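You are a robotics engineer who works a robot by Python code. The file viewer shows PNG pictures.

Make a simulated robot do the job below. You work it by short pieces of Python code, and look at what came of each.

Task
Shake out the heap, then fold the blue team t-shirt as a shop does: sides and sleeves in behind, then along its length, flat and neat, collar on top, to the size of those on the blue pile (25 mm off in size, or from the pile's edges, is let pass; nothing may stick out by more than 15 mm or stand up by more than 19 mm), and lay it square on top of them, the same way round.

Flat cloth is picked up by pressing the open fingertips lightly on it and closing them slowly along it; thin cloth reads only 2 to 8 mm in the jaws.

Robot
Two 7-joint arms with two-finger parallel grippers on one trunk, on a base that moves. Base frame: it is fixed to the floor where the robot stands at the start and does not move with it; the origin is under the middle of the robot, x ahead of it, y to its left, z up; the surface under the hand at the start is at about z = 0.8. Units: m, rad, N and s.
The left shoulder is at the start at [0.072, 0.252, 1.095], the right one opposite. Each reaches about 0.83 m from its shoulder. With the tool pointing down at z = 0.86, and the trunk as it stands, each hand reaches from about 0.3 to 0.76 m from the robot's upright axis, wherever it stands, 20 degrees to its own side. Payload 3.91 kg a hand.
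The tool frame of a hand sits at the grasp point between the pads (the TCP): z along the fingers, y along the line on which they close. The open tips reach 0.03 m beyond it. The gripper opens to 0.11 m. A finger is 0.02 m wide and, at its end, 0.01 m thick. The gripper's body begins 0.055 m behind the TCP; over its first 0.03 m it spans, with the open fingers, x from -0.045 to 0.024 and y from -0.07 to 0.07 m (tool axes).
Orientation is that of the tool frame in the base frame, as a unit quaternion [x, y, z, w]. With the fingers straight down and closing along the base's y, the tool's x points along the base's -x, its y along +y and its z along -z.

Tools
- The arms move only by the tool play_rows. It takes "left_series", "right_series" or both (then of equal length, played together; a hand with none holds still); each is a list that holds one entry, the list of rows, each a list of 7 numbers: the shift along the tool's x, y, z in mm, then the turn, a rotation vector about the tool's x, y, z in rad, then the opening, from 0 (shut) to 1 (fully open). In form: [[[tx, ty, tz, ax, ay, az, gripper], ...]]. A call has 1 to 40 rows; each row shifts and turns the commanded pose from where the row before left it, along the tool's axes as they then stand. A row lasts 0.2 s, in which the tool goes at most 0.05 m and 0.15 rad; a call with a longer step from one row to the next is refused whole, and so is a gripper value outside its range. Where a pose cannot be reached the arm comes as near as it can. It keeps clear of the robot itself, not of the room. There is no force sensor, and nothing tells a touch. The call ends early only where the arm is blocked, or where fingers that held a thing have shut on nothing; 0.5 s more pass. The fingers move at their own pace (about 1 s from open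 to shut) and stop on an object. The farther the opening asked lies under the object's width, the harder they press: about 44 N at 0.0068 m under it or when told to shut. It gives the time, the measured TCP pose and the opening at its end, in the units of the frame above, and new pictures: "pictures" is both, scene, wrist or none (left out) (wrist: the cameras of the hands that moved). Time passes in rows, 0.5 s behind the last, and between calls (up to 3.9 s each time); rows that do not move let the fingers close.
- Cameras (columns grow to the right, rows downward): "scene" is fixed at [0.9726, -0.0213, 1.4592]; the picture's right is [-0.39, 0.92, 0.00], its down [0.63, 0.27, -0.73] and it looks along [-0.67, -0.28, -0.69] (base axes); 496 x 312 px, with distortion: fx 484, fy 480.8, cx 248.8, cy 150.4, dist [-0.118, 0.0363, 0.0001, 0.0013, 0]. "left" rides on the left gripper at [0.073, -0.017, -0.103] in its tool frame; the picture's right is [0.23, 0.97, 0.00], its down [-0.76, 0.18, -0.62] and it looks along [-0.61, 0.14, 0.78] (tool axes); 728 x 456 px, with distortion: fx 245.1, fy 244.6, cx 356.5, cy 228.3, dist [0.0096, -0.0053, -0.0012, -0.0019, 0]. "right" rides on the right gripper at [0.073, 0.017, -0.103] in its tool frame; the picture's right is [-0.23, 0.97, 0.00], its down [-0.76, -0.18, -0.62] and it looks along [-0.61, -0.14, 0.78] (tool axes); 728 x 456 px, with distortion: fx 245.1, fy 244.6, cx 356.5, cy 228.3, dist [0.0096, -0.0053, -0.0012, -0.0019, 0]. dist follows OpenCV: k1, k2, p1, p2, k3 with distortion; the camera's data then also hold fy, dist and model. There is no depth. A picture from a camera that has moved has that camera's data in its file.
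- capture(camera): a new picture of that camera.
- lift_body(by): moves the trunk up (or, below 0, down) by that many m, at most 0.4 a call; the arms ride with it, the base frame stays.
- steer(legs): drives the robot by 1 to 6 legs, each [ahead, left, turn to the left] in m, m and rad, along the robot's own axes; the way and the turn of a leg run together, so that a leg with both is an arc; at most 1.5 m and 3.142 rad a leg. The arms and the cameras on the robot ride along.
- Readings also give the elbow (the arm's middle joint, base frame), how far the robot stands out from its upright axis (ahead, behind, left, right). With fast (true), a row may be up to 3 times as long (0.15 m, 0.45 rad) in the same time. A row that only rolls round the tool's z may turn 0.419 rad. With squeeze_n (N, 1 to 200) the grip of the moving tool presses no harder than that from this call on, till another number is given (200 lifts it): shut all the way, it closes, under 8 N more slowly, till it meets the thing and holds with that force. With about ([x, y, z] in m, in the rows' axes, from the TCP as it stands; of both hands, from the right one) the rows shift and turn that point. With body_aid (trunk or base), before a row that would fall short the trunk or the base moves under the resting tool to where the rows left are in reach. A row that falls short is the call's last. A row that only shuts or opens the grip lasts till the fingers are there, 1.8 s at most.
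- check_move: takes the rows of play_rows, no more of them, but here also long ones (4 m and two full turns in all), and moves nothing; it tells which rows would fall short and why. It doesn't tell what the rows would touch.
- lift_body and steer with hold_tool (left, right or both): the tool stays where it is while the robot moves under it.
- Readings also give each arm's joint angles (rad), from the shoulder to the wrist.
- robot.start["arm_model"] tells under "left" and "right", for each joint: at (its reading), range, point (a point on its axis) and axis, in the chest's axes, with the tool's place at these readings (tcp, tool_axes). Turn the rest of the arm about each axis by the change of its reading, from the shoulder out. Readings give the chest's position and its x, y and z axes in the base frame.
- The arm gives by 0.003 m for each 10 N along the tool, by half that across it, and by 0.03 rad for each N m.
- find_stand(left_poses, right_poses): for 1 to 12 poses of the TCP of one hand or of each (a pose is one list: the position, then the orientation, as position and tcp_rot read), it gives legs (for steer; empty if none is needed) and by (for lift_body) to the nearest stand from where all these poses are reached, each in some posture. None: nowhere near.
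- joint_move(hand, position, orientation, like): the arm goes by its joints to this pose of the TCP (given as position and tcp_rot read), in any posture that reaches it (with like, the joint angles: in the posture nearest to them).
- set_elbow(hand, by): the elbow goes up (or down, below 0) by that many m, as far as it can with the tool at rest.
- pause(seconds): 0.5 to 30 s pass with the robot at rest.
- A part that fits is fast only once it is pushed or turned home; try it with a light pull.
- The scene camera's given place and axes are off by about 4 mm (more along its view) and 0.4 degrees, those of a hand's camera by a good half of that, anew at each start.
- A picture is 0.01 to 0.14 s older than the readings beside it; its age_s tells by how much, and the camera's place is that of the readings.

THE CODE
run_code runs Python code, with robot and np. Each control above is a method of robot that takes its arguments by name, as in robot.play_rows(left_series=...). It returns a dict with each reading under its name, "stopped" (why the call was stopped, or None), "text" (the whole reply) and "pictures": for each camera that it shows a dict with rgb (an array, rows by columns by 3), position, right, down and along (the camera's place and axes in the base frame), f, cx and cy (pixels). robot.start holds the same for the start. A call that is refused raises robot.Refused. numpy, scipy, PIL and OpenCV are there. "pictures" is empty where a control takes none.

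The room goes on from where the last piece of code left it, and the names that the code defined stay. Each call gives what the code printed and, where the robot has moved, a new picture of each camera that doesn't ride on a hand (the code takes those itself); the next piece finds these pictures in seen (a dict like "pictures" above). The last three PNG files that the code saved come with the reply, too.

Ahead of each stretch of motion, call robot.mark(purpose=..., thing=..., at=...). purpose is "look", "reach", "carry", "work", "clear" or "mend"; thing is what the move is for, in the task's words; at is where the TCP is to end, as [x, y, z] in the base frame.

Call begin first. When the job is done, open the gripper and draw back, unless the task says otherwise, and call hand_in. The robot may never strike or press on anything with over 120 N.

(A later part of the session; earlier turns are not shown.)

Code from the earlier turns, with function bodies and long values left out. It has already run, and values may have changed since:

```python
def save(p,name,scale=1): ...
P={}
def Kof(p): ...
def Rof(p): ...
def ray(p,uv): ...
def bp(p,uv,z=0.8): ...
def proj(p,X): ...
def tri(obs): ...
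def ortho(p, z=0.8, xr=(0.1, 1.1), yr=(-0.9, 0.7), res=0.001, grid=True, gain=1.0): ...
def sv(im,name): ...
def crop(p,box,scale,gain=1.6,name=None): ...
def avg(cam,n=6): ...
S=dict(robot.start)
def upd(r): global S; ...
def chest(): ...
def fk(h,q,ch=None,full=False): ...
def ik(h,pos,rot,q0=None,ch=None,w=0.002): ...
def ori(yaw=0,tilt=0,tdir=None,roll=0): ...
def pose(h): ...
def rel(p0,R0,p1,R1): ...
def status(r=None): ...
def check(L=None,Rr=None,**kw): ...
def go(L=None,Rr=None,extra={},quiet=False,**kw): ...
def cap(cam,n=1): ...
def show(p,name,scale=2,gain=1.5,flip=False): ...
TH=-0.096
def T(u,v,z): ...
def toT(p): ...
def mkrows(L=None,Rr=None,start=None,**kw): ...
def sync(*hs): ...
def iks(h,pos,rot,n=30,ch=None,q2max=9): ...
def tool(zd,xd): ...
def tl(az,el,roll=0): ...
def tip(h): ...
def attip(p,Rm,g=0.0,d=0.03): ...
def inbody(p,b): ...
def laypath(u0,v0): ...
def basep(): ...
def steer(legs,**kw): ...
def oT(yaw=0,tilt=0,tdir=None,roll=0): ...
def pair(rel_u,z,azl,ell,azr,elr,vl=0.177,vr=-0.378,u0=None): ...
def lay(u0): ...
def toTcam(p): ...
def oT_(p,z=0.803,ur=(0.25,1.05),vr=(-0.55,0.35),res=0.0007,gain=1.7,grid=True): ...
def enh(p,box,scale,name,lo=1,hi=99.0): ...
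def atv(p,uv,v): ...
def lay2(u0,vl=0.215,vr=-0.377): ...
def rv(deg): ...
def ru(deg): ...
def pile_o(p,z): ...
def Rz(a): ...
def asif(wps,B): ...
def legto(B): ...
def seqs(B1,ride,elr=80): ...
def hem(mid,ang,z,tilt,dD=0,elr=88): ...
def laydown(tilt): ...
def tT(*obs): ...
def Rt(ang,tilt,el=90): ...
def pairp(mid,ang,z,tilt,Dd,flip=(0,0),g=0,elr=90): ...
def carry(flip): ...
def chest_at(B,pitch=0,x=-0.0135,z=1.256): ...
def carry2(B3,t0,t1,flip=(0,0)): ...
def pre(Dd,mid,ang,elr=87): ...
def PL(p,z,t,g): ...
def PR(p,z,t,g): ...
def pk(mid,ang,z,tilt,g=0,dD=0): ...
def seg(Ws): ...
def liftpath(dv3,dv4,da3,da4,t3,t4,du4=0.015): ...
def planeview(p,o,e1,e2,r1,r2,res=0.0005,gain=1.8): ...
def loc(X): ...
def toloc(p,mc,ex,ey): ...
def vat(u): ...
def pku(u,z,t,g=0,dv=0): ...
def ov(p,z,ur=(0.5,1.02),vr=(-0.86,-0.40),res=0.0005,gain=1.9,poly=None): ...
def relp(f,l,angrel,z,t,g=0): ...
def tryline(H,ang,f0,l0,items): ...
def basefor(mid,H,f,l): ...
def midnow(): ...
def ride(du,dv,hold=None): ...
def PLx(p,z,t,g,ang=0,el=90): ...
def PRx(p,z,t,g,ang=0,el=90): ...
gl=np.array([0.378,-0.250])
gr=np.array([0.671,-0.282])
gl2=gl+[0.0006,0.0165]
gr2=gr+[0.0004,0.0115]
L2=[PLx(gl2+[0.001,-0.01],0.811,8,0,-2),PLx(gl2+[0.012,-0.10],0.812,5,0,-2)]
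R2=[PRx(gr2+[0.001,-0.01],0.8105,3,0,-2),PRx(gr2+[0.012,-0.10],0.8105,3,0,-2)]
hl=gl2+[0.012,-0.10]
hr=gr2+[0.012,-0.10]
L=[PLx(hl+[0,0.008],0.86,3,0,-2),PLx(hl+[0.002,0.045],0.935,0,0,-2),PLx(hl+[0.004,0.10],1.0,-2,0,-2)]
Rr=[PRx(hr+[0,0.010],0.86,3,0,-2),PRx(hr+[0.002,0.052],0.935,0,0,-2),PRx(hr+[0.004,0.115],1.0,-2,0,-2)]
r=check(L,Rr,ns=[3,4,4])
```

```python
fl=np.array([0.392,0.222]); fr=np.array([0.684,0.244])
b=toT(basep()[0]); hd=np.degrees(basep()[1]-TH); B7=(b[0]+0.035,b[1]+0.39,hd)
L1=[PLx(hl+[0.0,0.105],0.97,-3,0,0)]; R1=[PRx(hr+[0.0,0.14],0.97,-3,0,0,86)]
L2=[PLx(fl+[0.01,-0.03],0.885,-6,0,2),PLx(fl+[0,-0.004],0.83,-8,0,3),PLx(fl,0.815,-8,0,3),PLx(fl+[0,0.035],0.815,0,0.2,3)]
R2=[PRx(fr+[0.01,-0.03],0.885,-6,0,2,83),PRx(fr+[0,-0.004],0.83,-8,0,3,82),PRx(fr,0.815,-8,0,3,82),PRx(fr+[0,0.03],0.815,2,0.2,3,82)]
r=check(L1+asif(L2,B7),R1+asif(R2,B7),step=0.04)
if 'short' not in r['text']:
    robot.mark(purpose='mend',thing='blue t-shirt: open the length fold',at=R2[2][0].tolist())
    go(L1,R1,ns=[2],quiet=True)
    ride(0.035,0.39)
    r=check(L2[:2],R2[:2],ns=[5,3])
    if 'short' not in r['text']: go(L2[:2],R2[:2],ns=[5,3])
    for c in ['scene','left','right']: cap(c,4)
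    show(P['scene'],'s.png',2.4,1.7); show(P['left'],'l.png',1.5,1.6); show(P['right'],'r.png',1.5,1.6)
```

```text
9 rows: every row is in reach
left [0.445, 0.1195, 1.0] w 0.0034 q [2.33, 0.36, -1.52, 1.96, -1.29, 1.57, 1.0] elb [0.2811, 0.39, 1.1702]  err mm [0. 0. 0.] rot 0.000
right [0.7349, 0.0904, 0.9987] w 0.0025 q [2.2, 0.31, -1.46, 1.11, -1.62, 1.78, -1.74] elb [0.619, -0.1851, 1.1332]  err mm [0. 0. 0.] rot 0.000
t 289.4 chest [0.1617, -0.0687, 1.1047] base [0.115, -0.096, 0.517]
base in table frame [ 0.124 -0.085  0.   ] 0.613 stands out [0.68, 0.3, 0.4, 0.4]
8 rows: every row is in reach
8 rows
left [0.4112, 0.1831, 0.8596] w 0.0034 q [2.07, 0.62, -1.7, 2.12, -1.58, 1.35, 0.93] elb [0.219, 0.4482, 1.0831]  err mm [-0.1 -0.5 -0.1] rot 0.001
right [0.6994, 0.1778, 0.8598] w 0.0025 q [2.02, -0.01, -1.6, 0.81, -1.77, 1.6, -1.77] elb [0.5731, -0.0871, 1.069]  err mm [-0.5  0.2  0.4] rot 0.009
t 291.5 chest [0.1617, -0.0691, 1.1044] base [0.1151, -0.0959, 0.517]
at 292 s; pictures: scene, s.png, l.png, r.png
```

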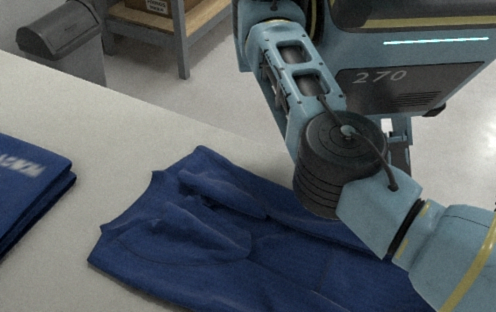

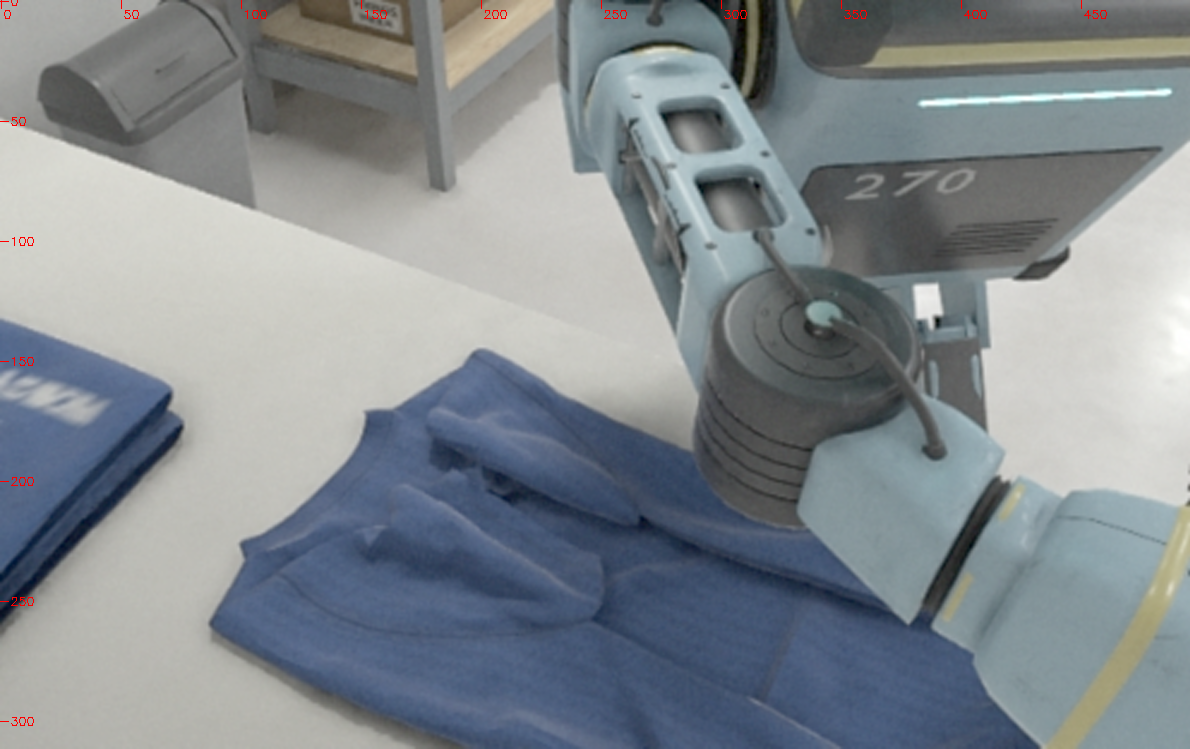

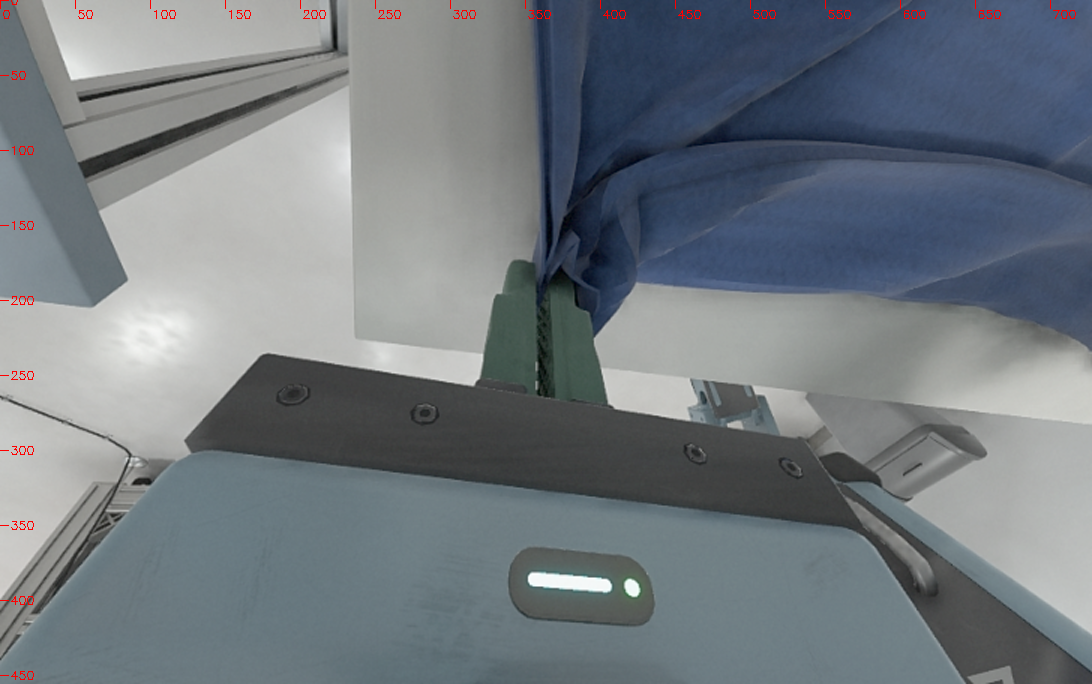

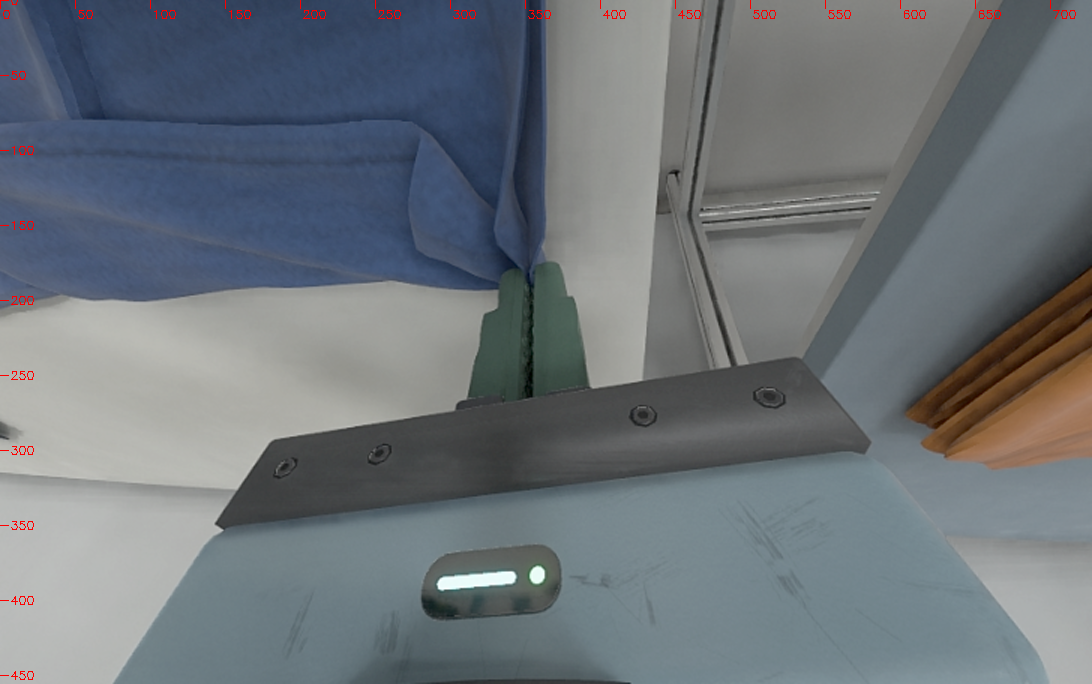

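```python
sv(oT_(P['scene'],0.808,(0.33,0.78),(-0.45,0.15),0.0005,2.0),'o.png')
sv(oT_(P['left'],0.806,(0.32,0.52),(-0.1,0.30),0.0004),'ol.png'); sv(oT_(P['right'],0.806,(0.55,0.78),(-0.1,0.30),0.0004),'or.png')
```

```text
at 292 s; pictures: o.png, ol.png, or.png
```

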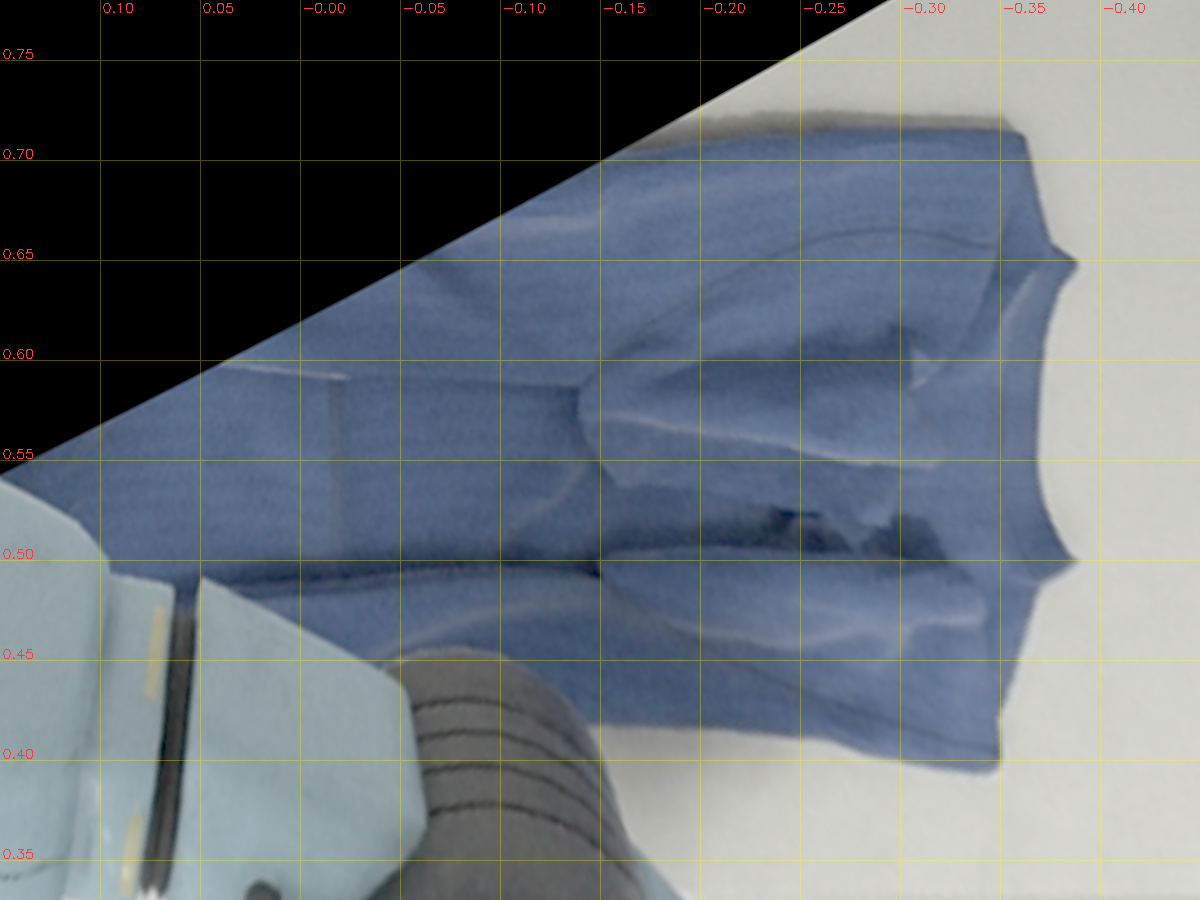

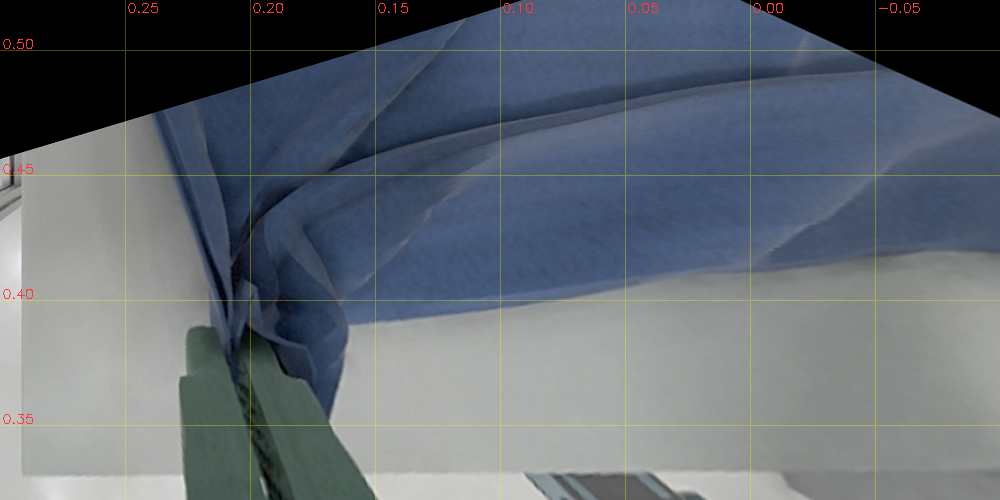

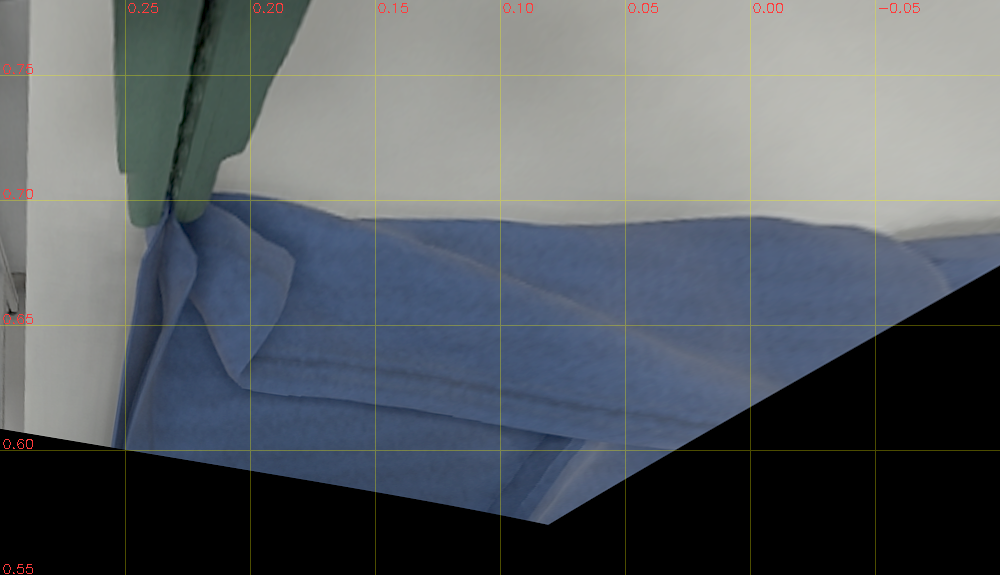

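```python
fl=np.array([0.394,0.236]); fr=np.array([0.684,0.254])
L=[PLx(fl,0.818,-8,0,3),PLx(fl+[0,0.006],0.818,-6,0.18,3),PLx(fl+[0,0.035],0.815,2,0.18,3),PLx(fl+[0.02,0.02],0.90,0,0.25,3),PLx((0.45,0.17),0.96,-8,0.25,0)]
Rr=[PRx(fr,0.817,-6,0,3,80),PRx(fr+[0,0.006],0.817,-3,0.18,3,80),PRx(fr+[0,0.033],0.814,5,0.18,3,78),PRx(fr+[0,0.015],0.90,3,0.25,3,80),PRx((0.69,0.17),0.96,-4,0.25,0,85)]
r=check(L,Rr,ns=[3,2,3,3,4])
if 'short' not in r['text']:
    go(L[:1],Rr[:1],ns=[3],quiet=True)
    robot.mark(purpose='clear',thing='blue t-shirt',at=Rr[-1][0].tolist())
    go(L[1:],Rr[1:],ns=[2,3,3,4])
    for c in ['scene','left','right']: cap(c,4)
    sv(oT_(P['scene'],0.808,(0.33,0.78),(-0.45,0.15),0.0005,2.0),'o.png')
    sv(oT_(P['left'],0.806,(0.32,0.60),(-0.2,0.32),0.00045),'ol.png'); sv(oT_(P['right'],0.806,(0.50,0.78),(-0.2,0.32),0.00045),'or.png')
```

```text
15 rows: every row is in reach
12 rows
left [0.4644, 0.1293, 0.9892] w 0.0282 q [2.26, 0.38, -1.5, 1.9, -1.3, 1.53, 0.91] elb [0.2789, 0.3981, 1.15]  err mm [-0.2 -0.9 -0.5] rot 0.004
right [0.7, 0.1041, 0.9904] w 0.0275 q [2.2, 0.3, -1.47, 1.22, -1.62, 1.79, -1.62] elb [0.618, -0.1789, 1.131]  err mm [-0.7 -1.3  0.6] rot 0.005
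t 297.9 chest [0.1617, -0.069, 1.1047] base [0.1151, -0.0958, 0.517]
at 298 s; pictures: scene, o.png, ol.png, or.png
```

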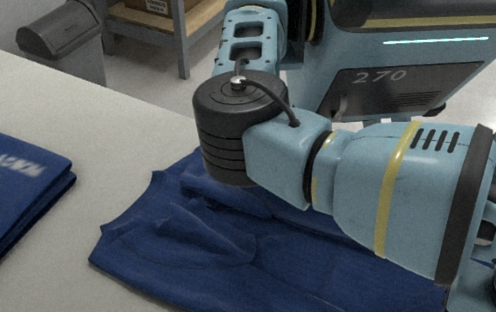

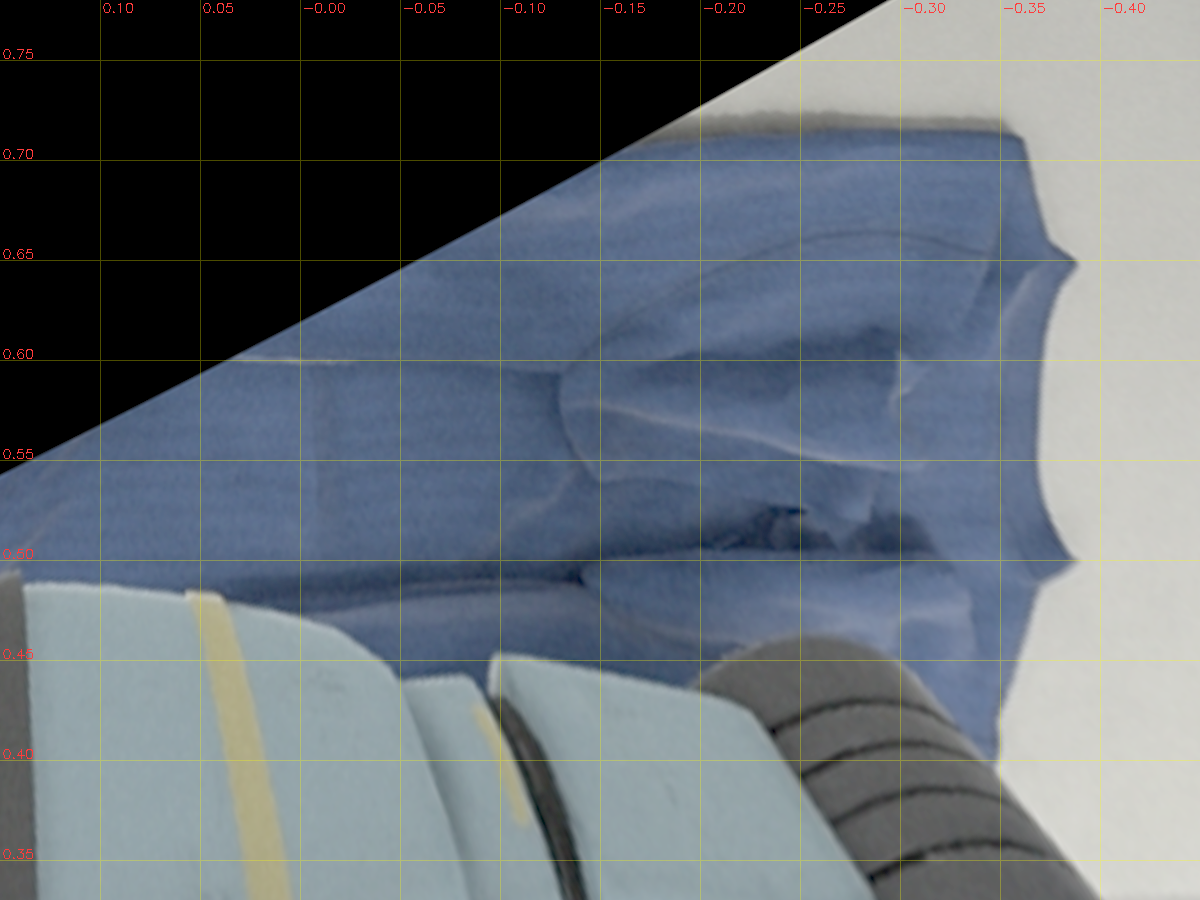

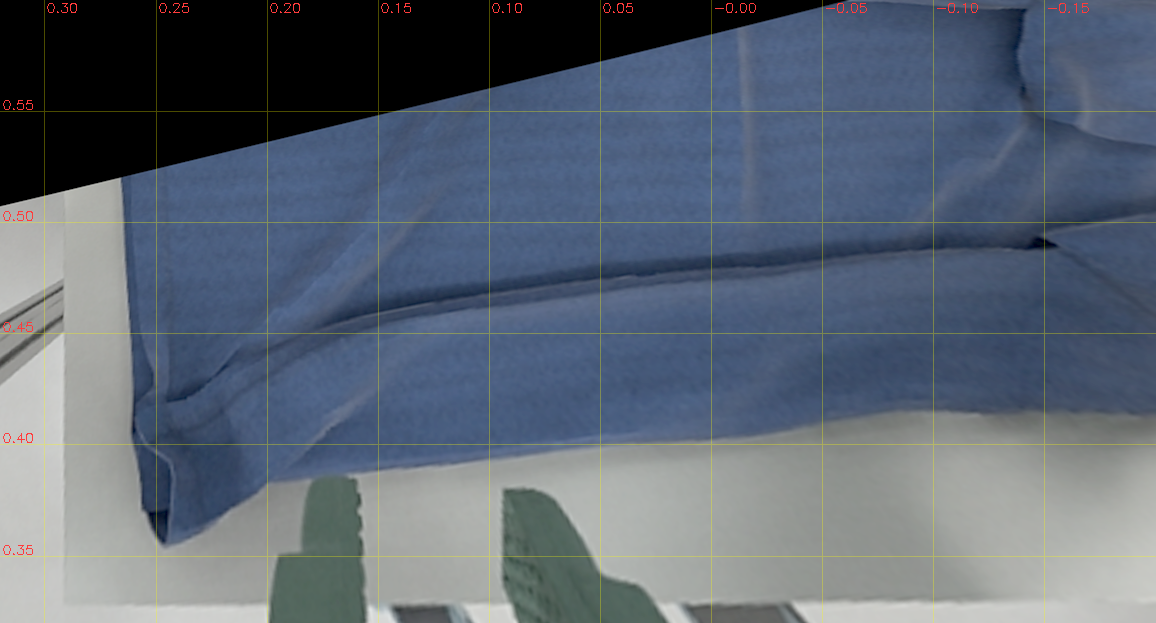

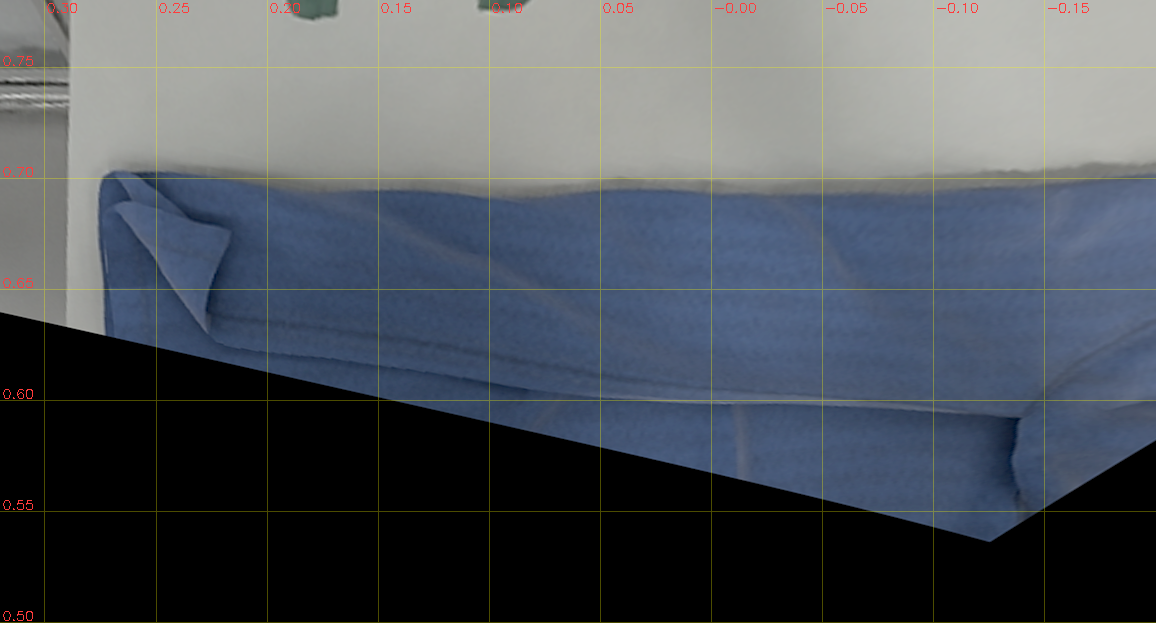

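```python
def arc_leg(B):
    """leg (an arc) that ends at B=(u,v,heading deg)"""
    x,y,a=legto(B)
    if abs(a)<1e-3: return [x,y,a]
    M=np.array([[np.sin(a),-(1-np.cos(a))],[1-np.cos(a),np.sin(a)]])/a
    d=np.linalg.solve(M,[x,y]); return [float(d[0]),float(d[1]),a]
B8=(0.09,-0.25,5)
Lw=[attip(T(0.50,-0.10,0.97),tl(-50,80),0.3)]; Rw=[attip(T(0.56,-0.37,0.97),tl(90,80),0.3)]
L=asif(Lw,B8); Rr=asif(Rw,B8)
r=check(L,Rr,step=0.04); print(toT(L[0][0]),toT(Rr[0][0]),arc_leg(B8))
```

```text
9 rows: every row is in reach
[0.39820847 0.25294595 0.99954423] [0.59311811 0.04324146 0.99954423] [-0.08956261600127165, -0.145716221096081, -0.5257335374002835]
at 298 s; pictures: scene
```

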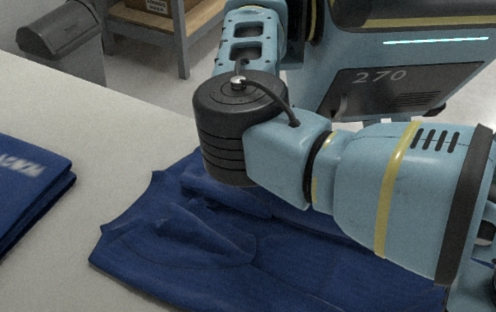

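```python
B8=(0.085,-0.22,0)
Lw=[attip(T(0.50,-0.12,0.95),tl(-90,62),0.3)]; Rw=[attip(T(0.56,-0.33,0.95),tl(90,62),0.3)]
r=check(asif(Lw,B8),asif(Rw,B8),step=0.04)
if 'short' not in r['text']:
    robot.mark(purpose='mend',thing='blue t-shirt: reach the rucked sleeves',at=Rw[0][0].tolist())
    steer([arc_leg(B8)])
    go(Lw,Rw,step=0.04)
    for c in ['scene','left','right']: cap(c,6)
    sv(oT_(P['scene'],0.815,(0.36,0.74),(-0.42,-0.05),0.0004,2.0),'o.png')
    sv(oT_(P['left'],0.815,(0.36,0.74),(-0.42,-0.05),0.0004,2.0),'ol.png'); sv(oT_(P['right'],0.815,(0.36,0.74),(-0.42,-0.05),0.0004,2.0),'or.png')
```

```text
9 rows: every row is in reach
left [0.4791, -0.2434, 0.9893] w 0.0282 q [2.26, 0.38, -1.5, 1.9, -1.3, 1.53, 0.91] elb [0.484, 0.083, 1.15]  err mm [0. 0. 0.] rot 0.000
right [0.6563, -0.3999, 0.9903] w 0.0275 q [2.2, 0.3, -1.47, 1.22, -1.62, 1.79, -1.62] elb [0.4251, -0.584, 1.1309]  err mm [0. 0. 0.] rot 0.000
t 300.1 chest [0.1174, -0.2289, 1.1047] base [0.0616, -0.2248, -0.102]
base in table frame [ 0.083 -0.218  0.   ] -0.006 stands out [0.66, 0.3, 0.41, 0.39]
9 rows
left [0.4876, -0.1543, 0.9763] w 0.0312 q [2.04, 0.87, -1.33, 2.18, -1.37, 1.28, -0.26] elb [0.4211, 0.2278, 1.0881]  err mm [ 0.1 -0.9 -0.2] rot 0.004
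right [0.5244, -0.3971, 0.9766] w 0.0335 q [1.94, 0.79, -1.22, 1.95, -1.38, 1.4, -0.44] elb [0.337, -0.724, 1.0651]  err mm [-0.  -0.9  0.1] rot 0.001
t 302.9 chest [0.1171, -0.2303, 1.1052] base [0.0615, -0.2252, -0.102]
at 303 s; pictures: scene, o.png, ol.png, or.png
```

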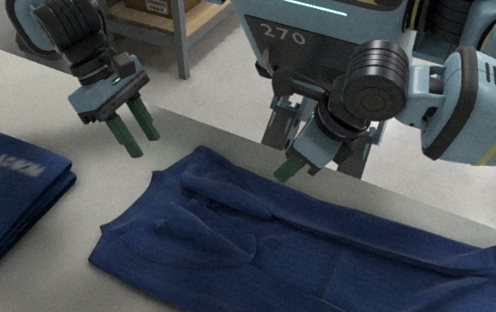

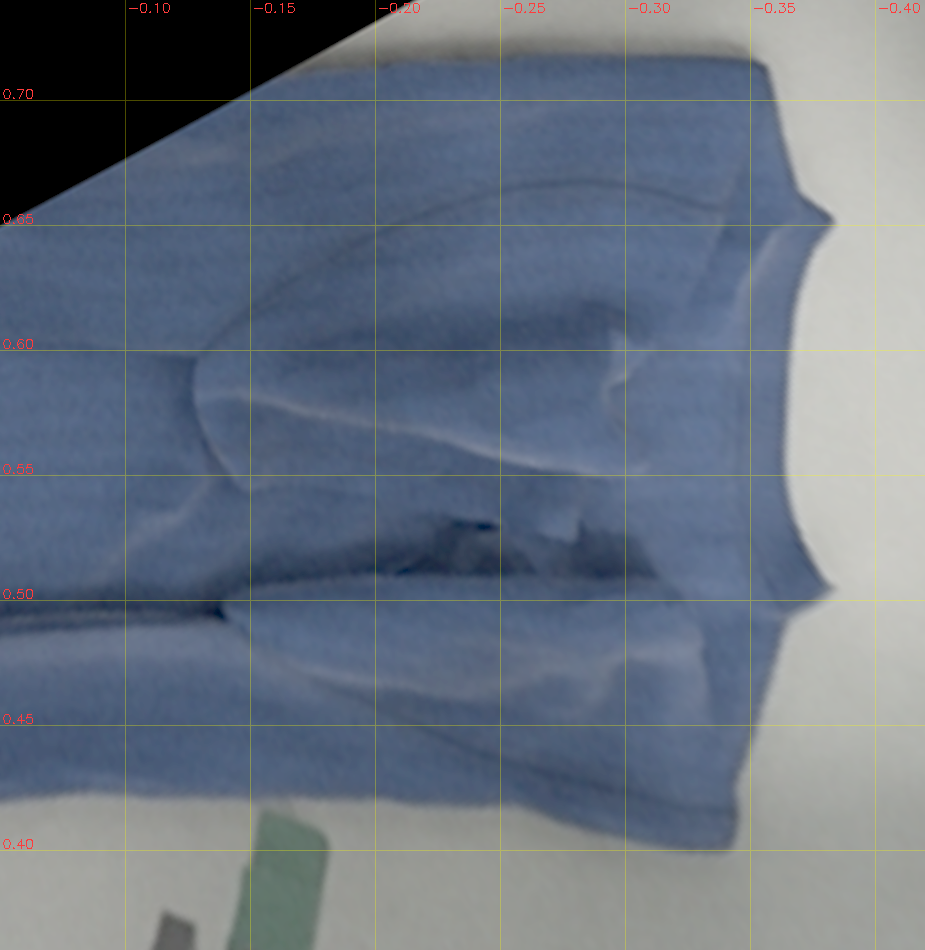

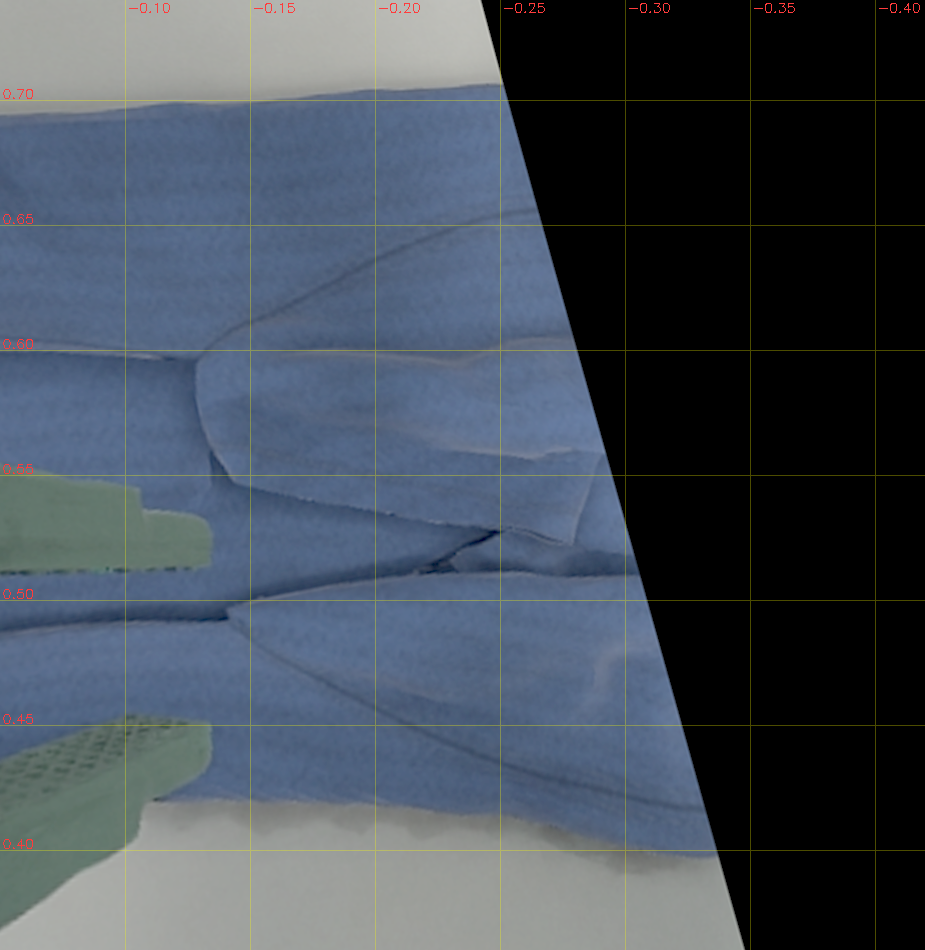

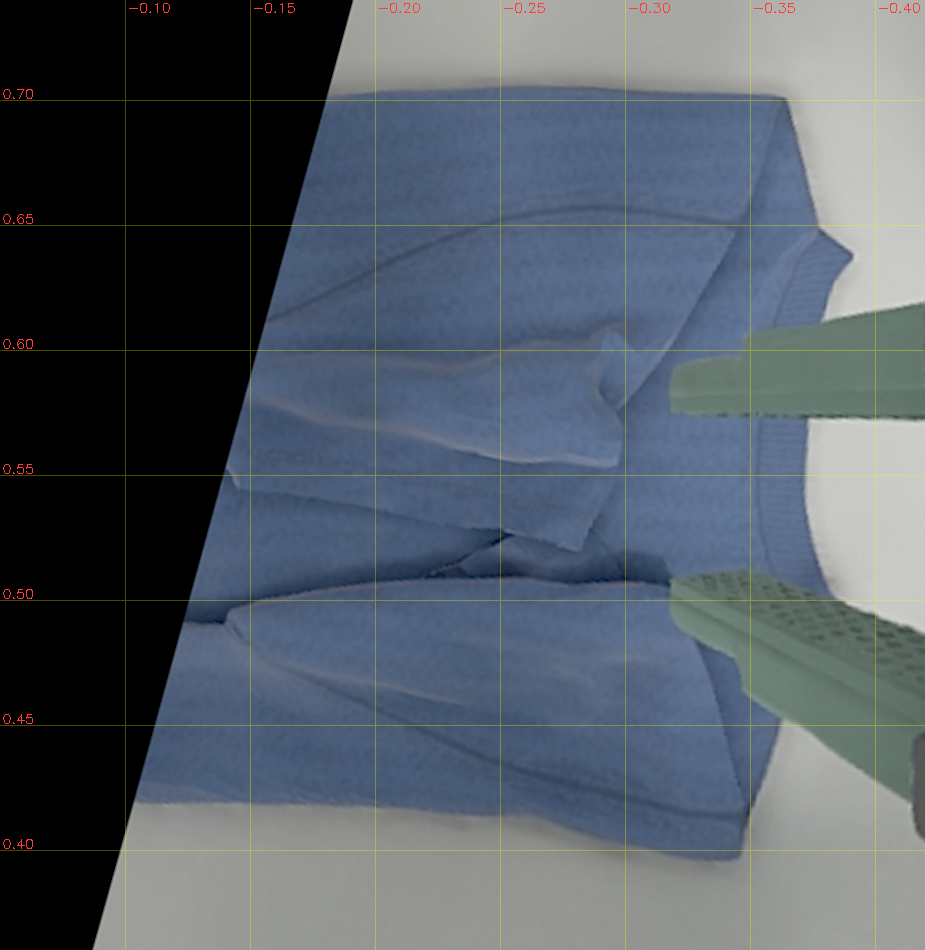

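```python
RLc=tl(-100,78); gl=np.array([0.543,-0.212])
Lw=[attip(T(*gl,0.85),RLc,0.27),attip(T(*gl,0.81),RLc,0.27),attip(T(0.60,-0.19,0.90),tl(-95,68),0),attip(T(0.72,-0.16,0.935),rv(-15)@tl(-90,58),0)]
Rw=[attip(T(0.52,-0.37,0.95),tl(90,62),0.3),(None,None,None),(None,None,None),(None,None,None)]
Lw+=[(None,None,None)]*4
Rw+=[attip(T(0.535,-0.27,0.812),tl(90,78),0.3),attip(T(0.53,-0.275,0.93),tl(90,70),0),attip(T(0.63,-0.275,0.82),rv(-10)@tl(90,70),0),attip(T(0.56,-0.40,0.93),tl(90,62),0.2)]
Lw+=[attip(T(0.60,-0.19,0.95),tl(-95,68),0),attip(T(0.48,-0.20,0.82),rv(-15)@tl(-100,78),0)]; Rw+=[(None,None,None)]*2
r=check(Lw,Rw,step=0.05)
if 'short' not in r['text']:
    robot.mark(purpose='mend',thing='blue t-shirt: take the far cuff',at=Lw[1][0].tolist())
    go([Lw[0],attip(T(*gl,0.8115),RLc,0.27)],Rw[:2],ns=[4,4])
    for c in ['scene','left','right']: cap(c,4)
    crop(P['left'],(240,60,480,240),4.5,1.9,'a.png'); crop(P['scene'],(150,130,290,270),7,2.0,'b.png'); print(toT(tip('left')))
```

```text
31 rows: every row is in reach
8 rows
left [0.5215, -0.2572, 0.8411] w 0.0282 q [1.95, 0.39, -1.6, 1.8, -1.66, 1.32, -0.34] elb [0.484, 0.085, 1.0471]  err mm [-0.3 -0.1  0.3] rot 0.005
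right [0.4808, -0.4323, 0.9765] w 0.0335 q [1.9, 0.96, -1.18, 2.11, -1.34, 1.39, -0.44] elb [0.2932, -0.7589, 1.0651]  err mm [ 0.  -0.1  0. ] rot 0.002
t 305.8 chest [0.1172, -0.2303, 1.1047] base [0.0615, -0.2252, -0.102]
[ 0.54278541 -0.21219893  0.81175733]
at 306 s; pictures: scene, a.png, b.png
```

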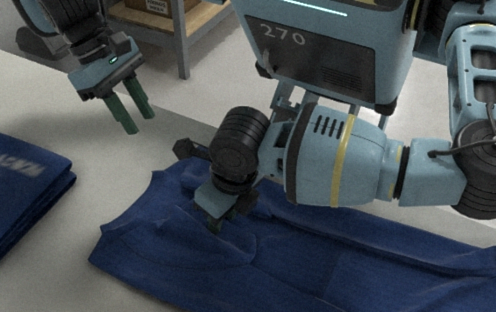

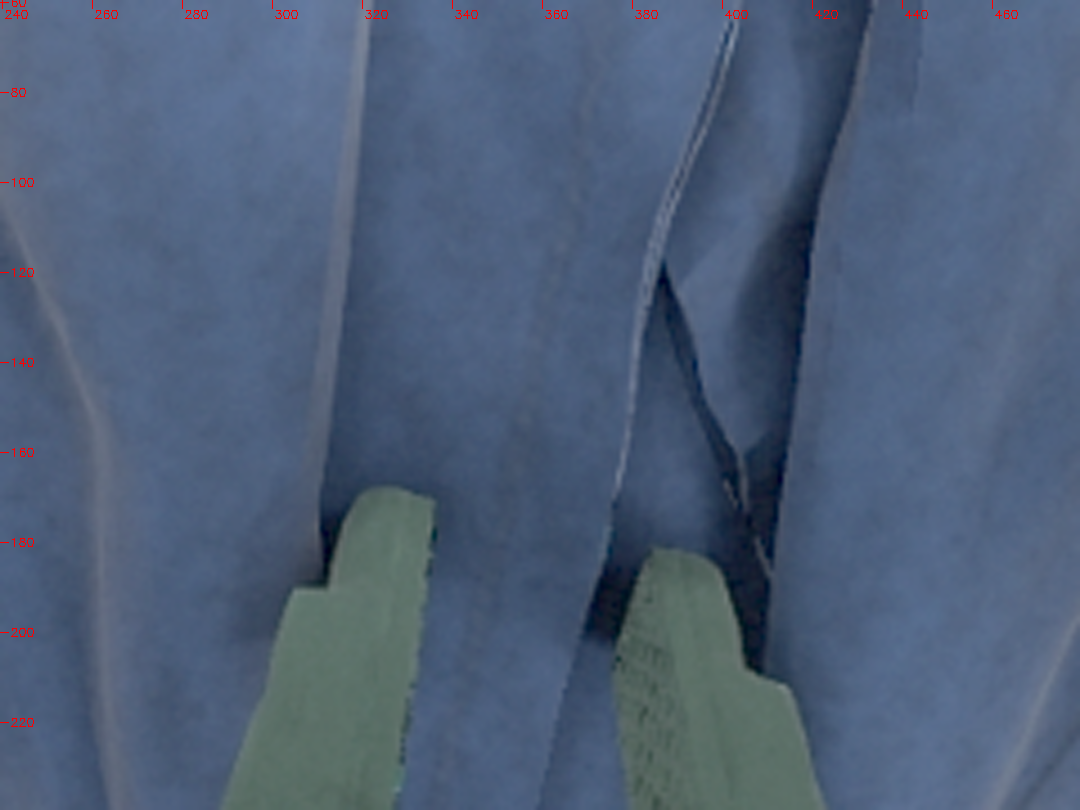

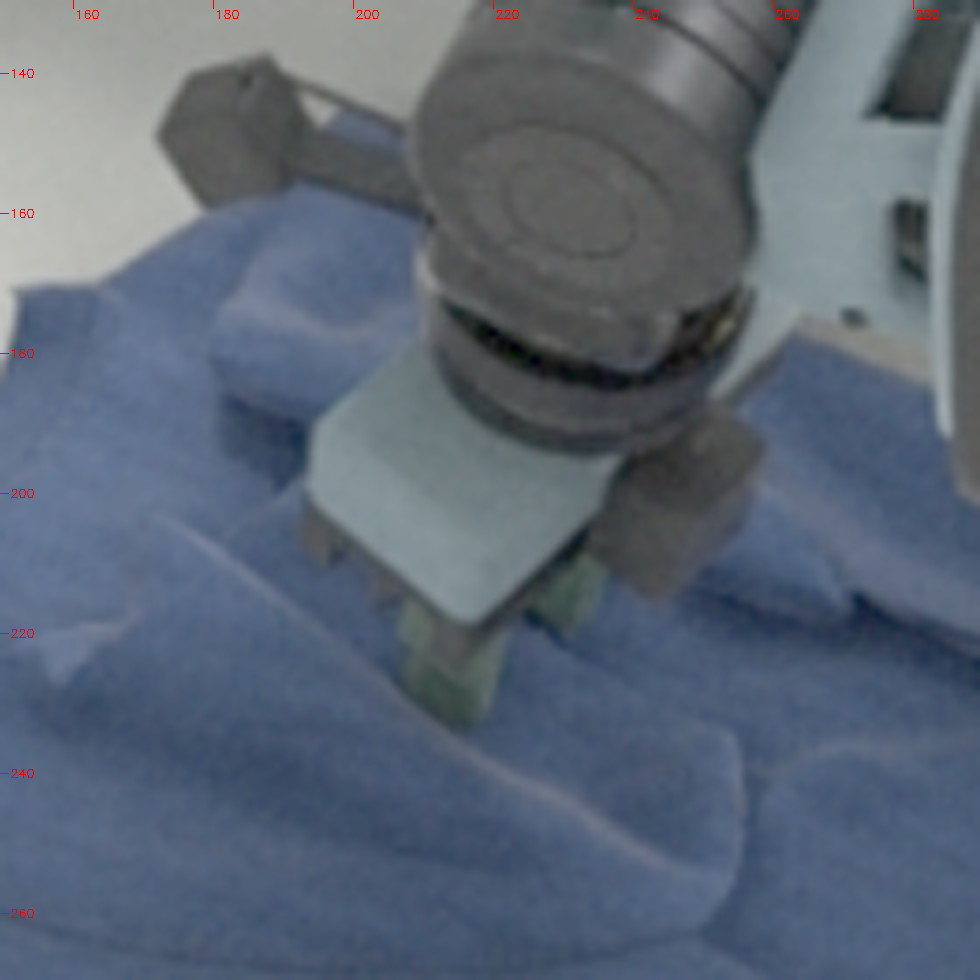

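```python
e=np.array([np.cos(np.radians(-10)),np.sin(np.radians(-10))]); gl2=gl+0.0125*e
robot.mark(purpose='mend',thing='blue t-shirt: pinch the far cuff and raise the sleeve',at=attip(T(0.72,-0.16,0.935),rv(-15)@tl(-90,58))[0].tolist())
go([attip(T(*gl,0.809),RLc,0.27),attip(T(*gl2,0.809),RLc,0),(None,None,0)],None,ns=[1,6,1])
if S['left_grip_width']>0.001:
    go([attip(T(*(gl2+[0.005,0]),0.86),tl(-98,74),0)],None,ns=[3])
for c in ['scene','left','right']: cap(c,4)
show(P['left'],'l.png',1.5,1.8); crop(P['scene'],(130,110,310,280),5.5,2.0,'b.png'); show(P['right'],'r.png',1.5,1.8)
```

```text
8 rows
left [0.5338, -0.2612, 0.8387] w 0.003 q [1.95, 0.38, -1.6, 1.74, -1.65, 1.32, -0.38] elb [0.4851, 0.08, 1.0461]  err mm [-0.1 -0.8  0.4] rot 0.005
right [0.4807, -0.4323, 0.9765] w 0.0335 q [1.9, 0.96, -1.18, 2.11, -1.34, 1.39, -0.44] elb [0.2932, -0.7589, 1.0651]  err mm [-0.1 -0.1  0. ] rot 0.002
t 307.6 chest [0.1171, -0.2303, 1.1047] base [0.0615, -0.2252, -0.102]
3 rows
left [0.5395, -0.2591, 0.8896] w 0.0029 q [1.99, 0.42, -1.51, 1.77, -1.56, 1.35, -0.37] elb [0.4851, 0.093, 1.063]  err mm [ 0.4 -0.2  0.8] rot 0.002
right [0.4808, -0.4323, 0.9765] w 0.0335 q [1.9, 0.96, -1.18, 2.11, -1.34, 1.39, -0.44] elb [0.2932, -0.7589, 1.0651]  err mm [ 0.  -0.1  0. ] rot 0.002
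t 308.7 chest [0.1171, -0.2302, 1.1047] base [0.0615, -0.2252, -0.102]
at 309 s; pictures: scene, l.png, b.png, r.png
```

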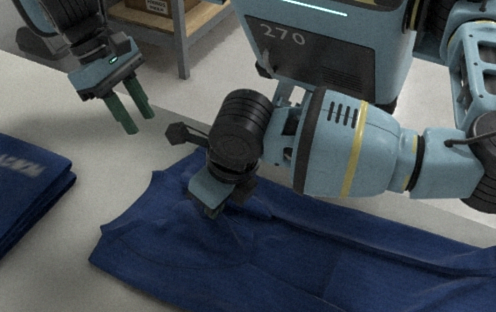

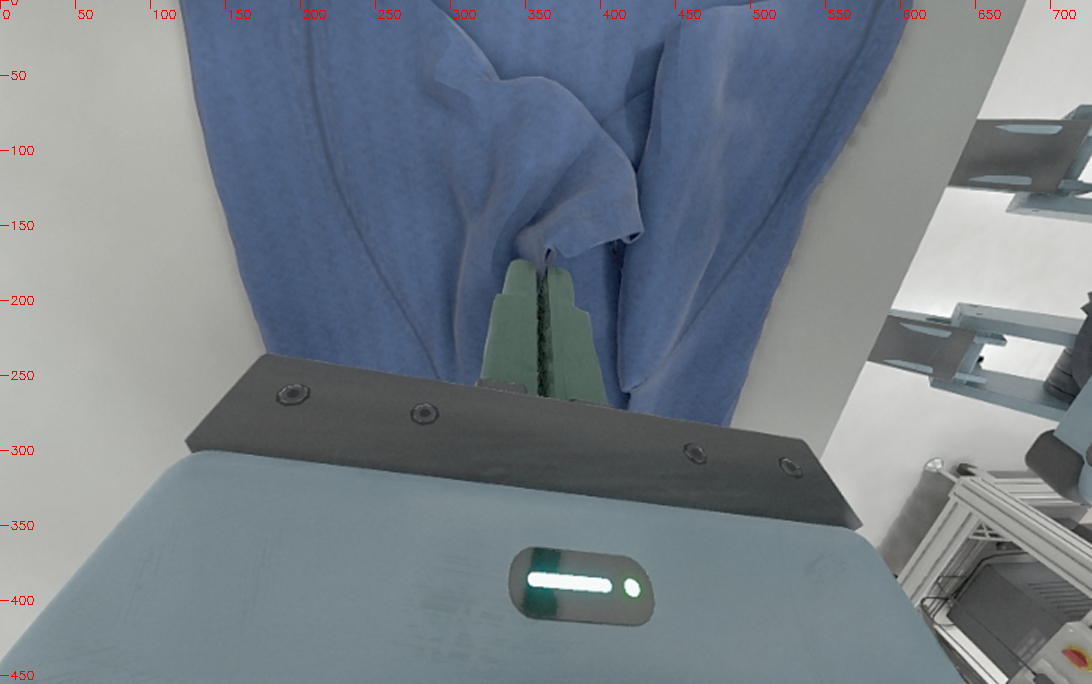

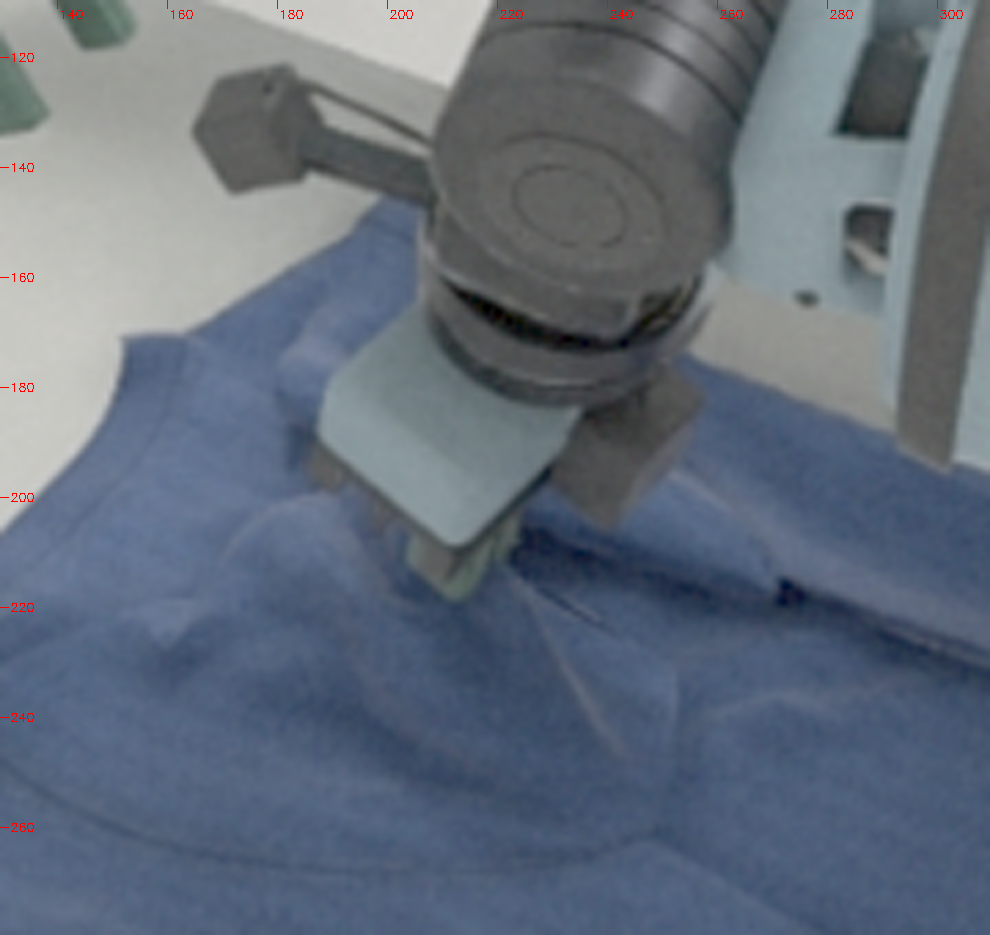

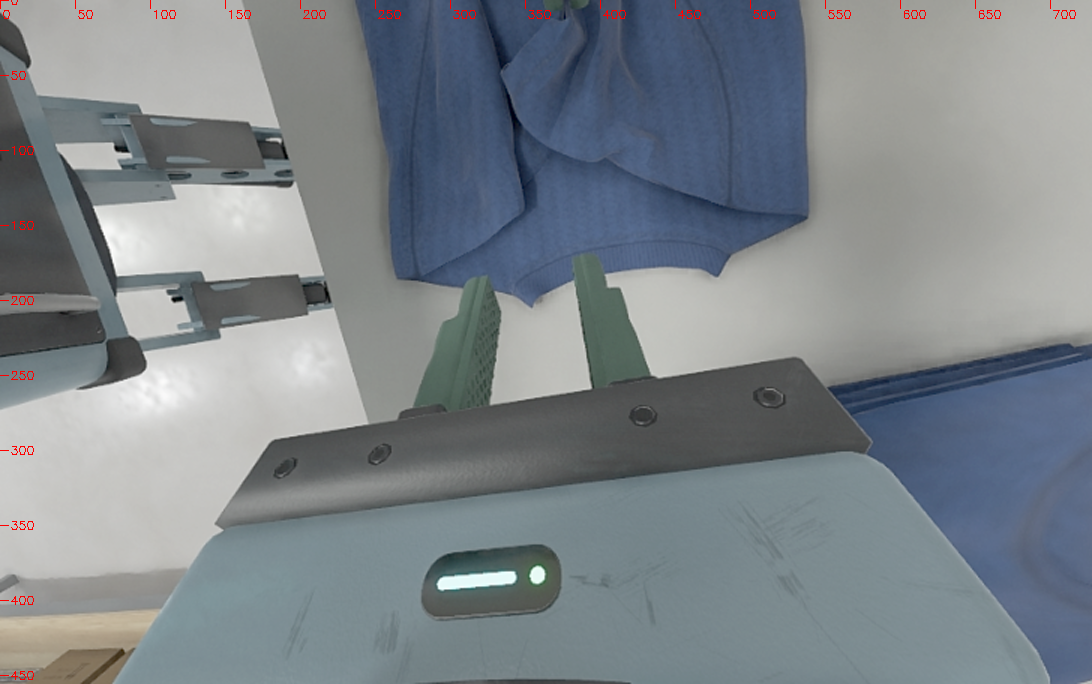

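```python
Lw=[attip(T(0.63,-0.20,0.93),tl(-95,66),0),attip(T(0.725,-0.18,0.945),rv(-15)@tl(-90,58),0)]
Rw=[(None,None,None),attip(T(0.53,-0.30,0.91),tl(90,66),0.3)]
r=check(Lw,Rw,ns=[4,5])
if 'short' not in r['text']:
    go(Lw,Rw,ns=[4,5])
    for c in ['scene','left','right']: cap(c,5)
    sv(oT_(P['right'],0.81,(0.38,0.74),(-0.40,-0.12),0.0003,2.0),'or.png'); show(P['left'],'l.png',1.5,1.8); crop(P['scene'],(100,110,310,300),5,2.0,'b.png')
```

```text
9 rows: every row is in reach
9 rows
left [0.6998, -0.233, 0.9698] w 0.0029 q [2.01, 0.47, -1.34, 1.4, -1.52, 1.16, -0.76] elb [0.4811, 0.112, 1.0741]  err mm [ 0.4 -0.8  0.2] rot 0.004
right [0.4981, -0.3619, 0.9368] w 0.0335 q [1.91, 0.72, -1.29, 2.04, -1.51, 1.37, -0.28] elb [0.3519, -0.7079, 1.0511]  err mm [ 0.5 -0.3 -0.6] rot 0.005
t 315.2 chest [0.1175, -0.2302, 1.1039] base [0.0615, -0.2252, -0.102]
at 316 s; pictures: scene, or.png, l.png, b.png
```

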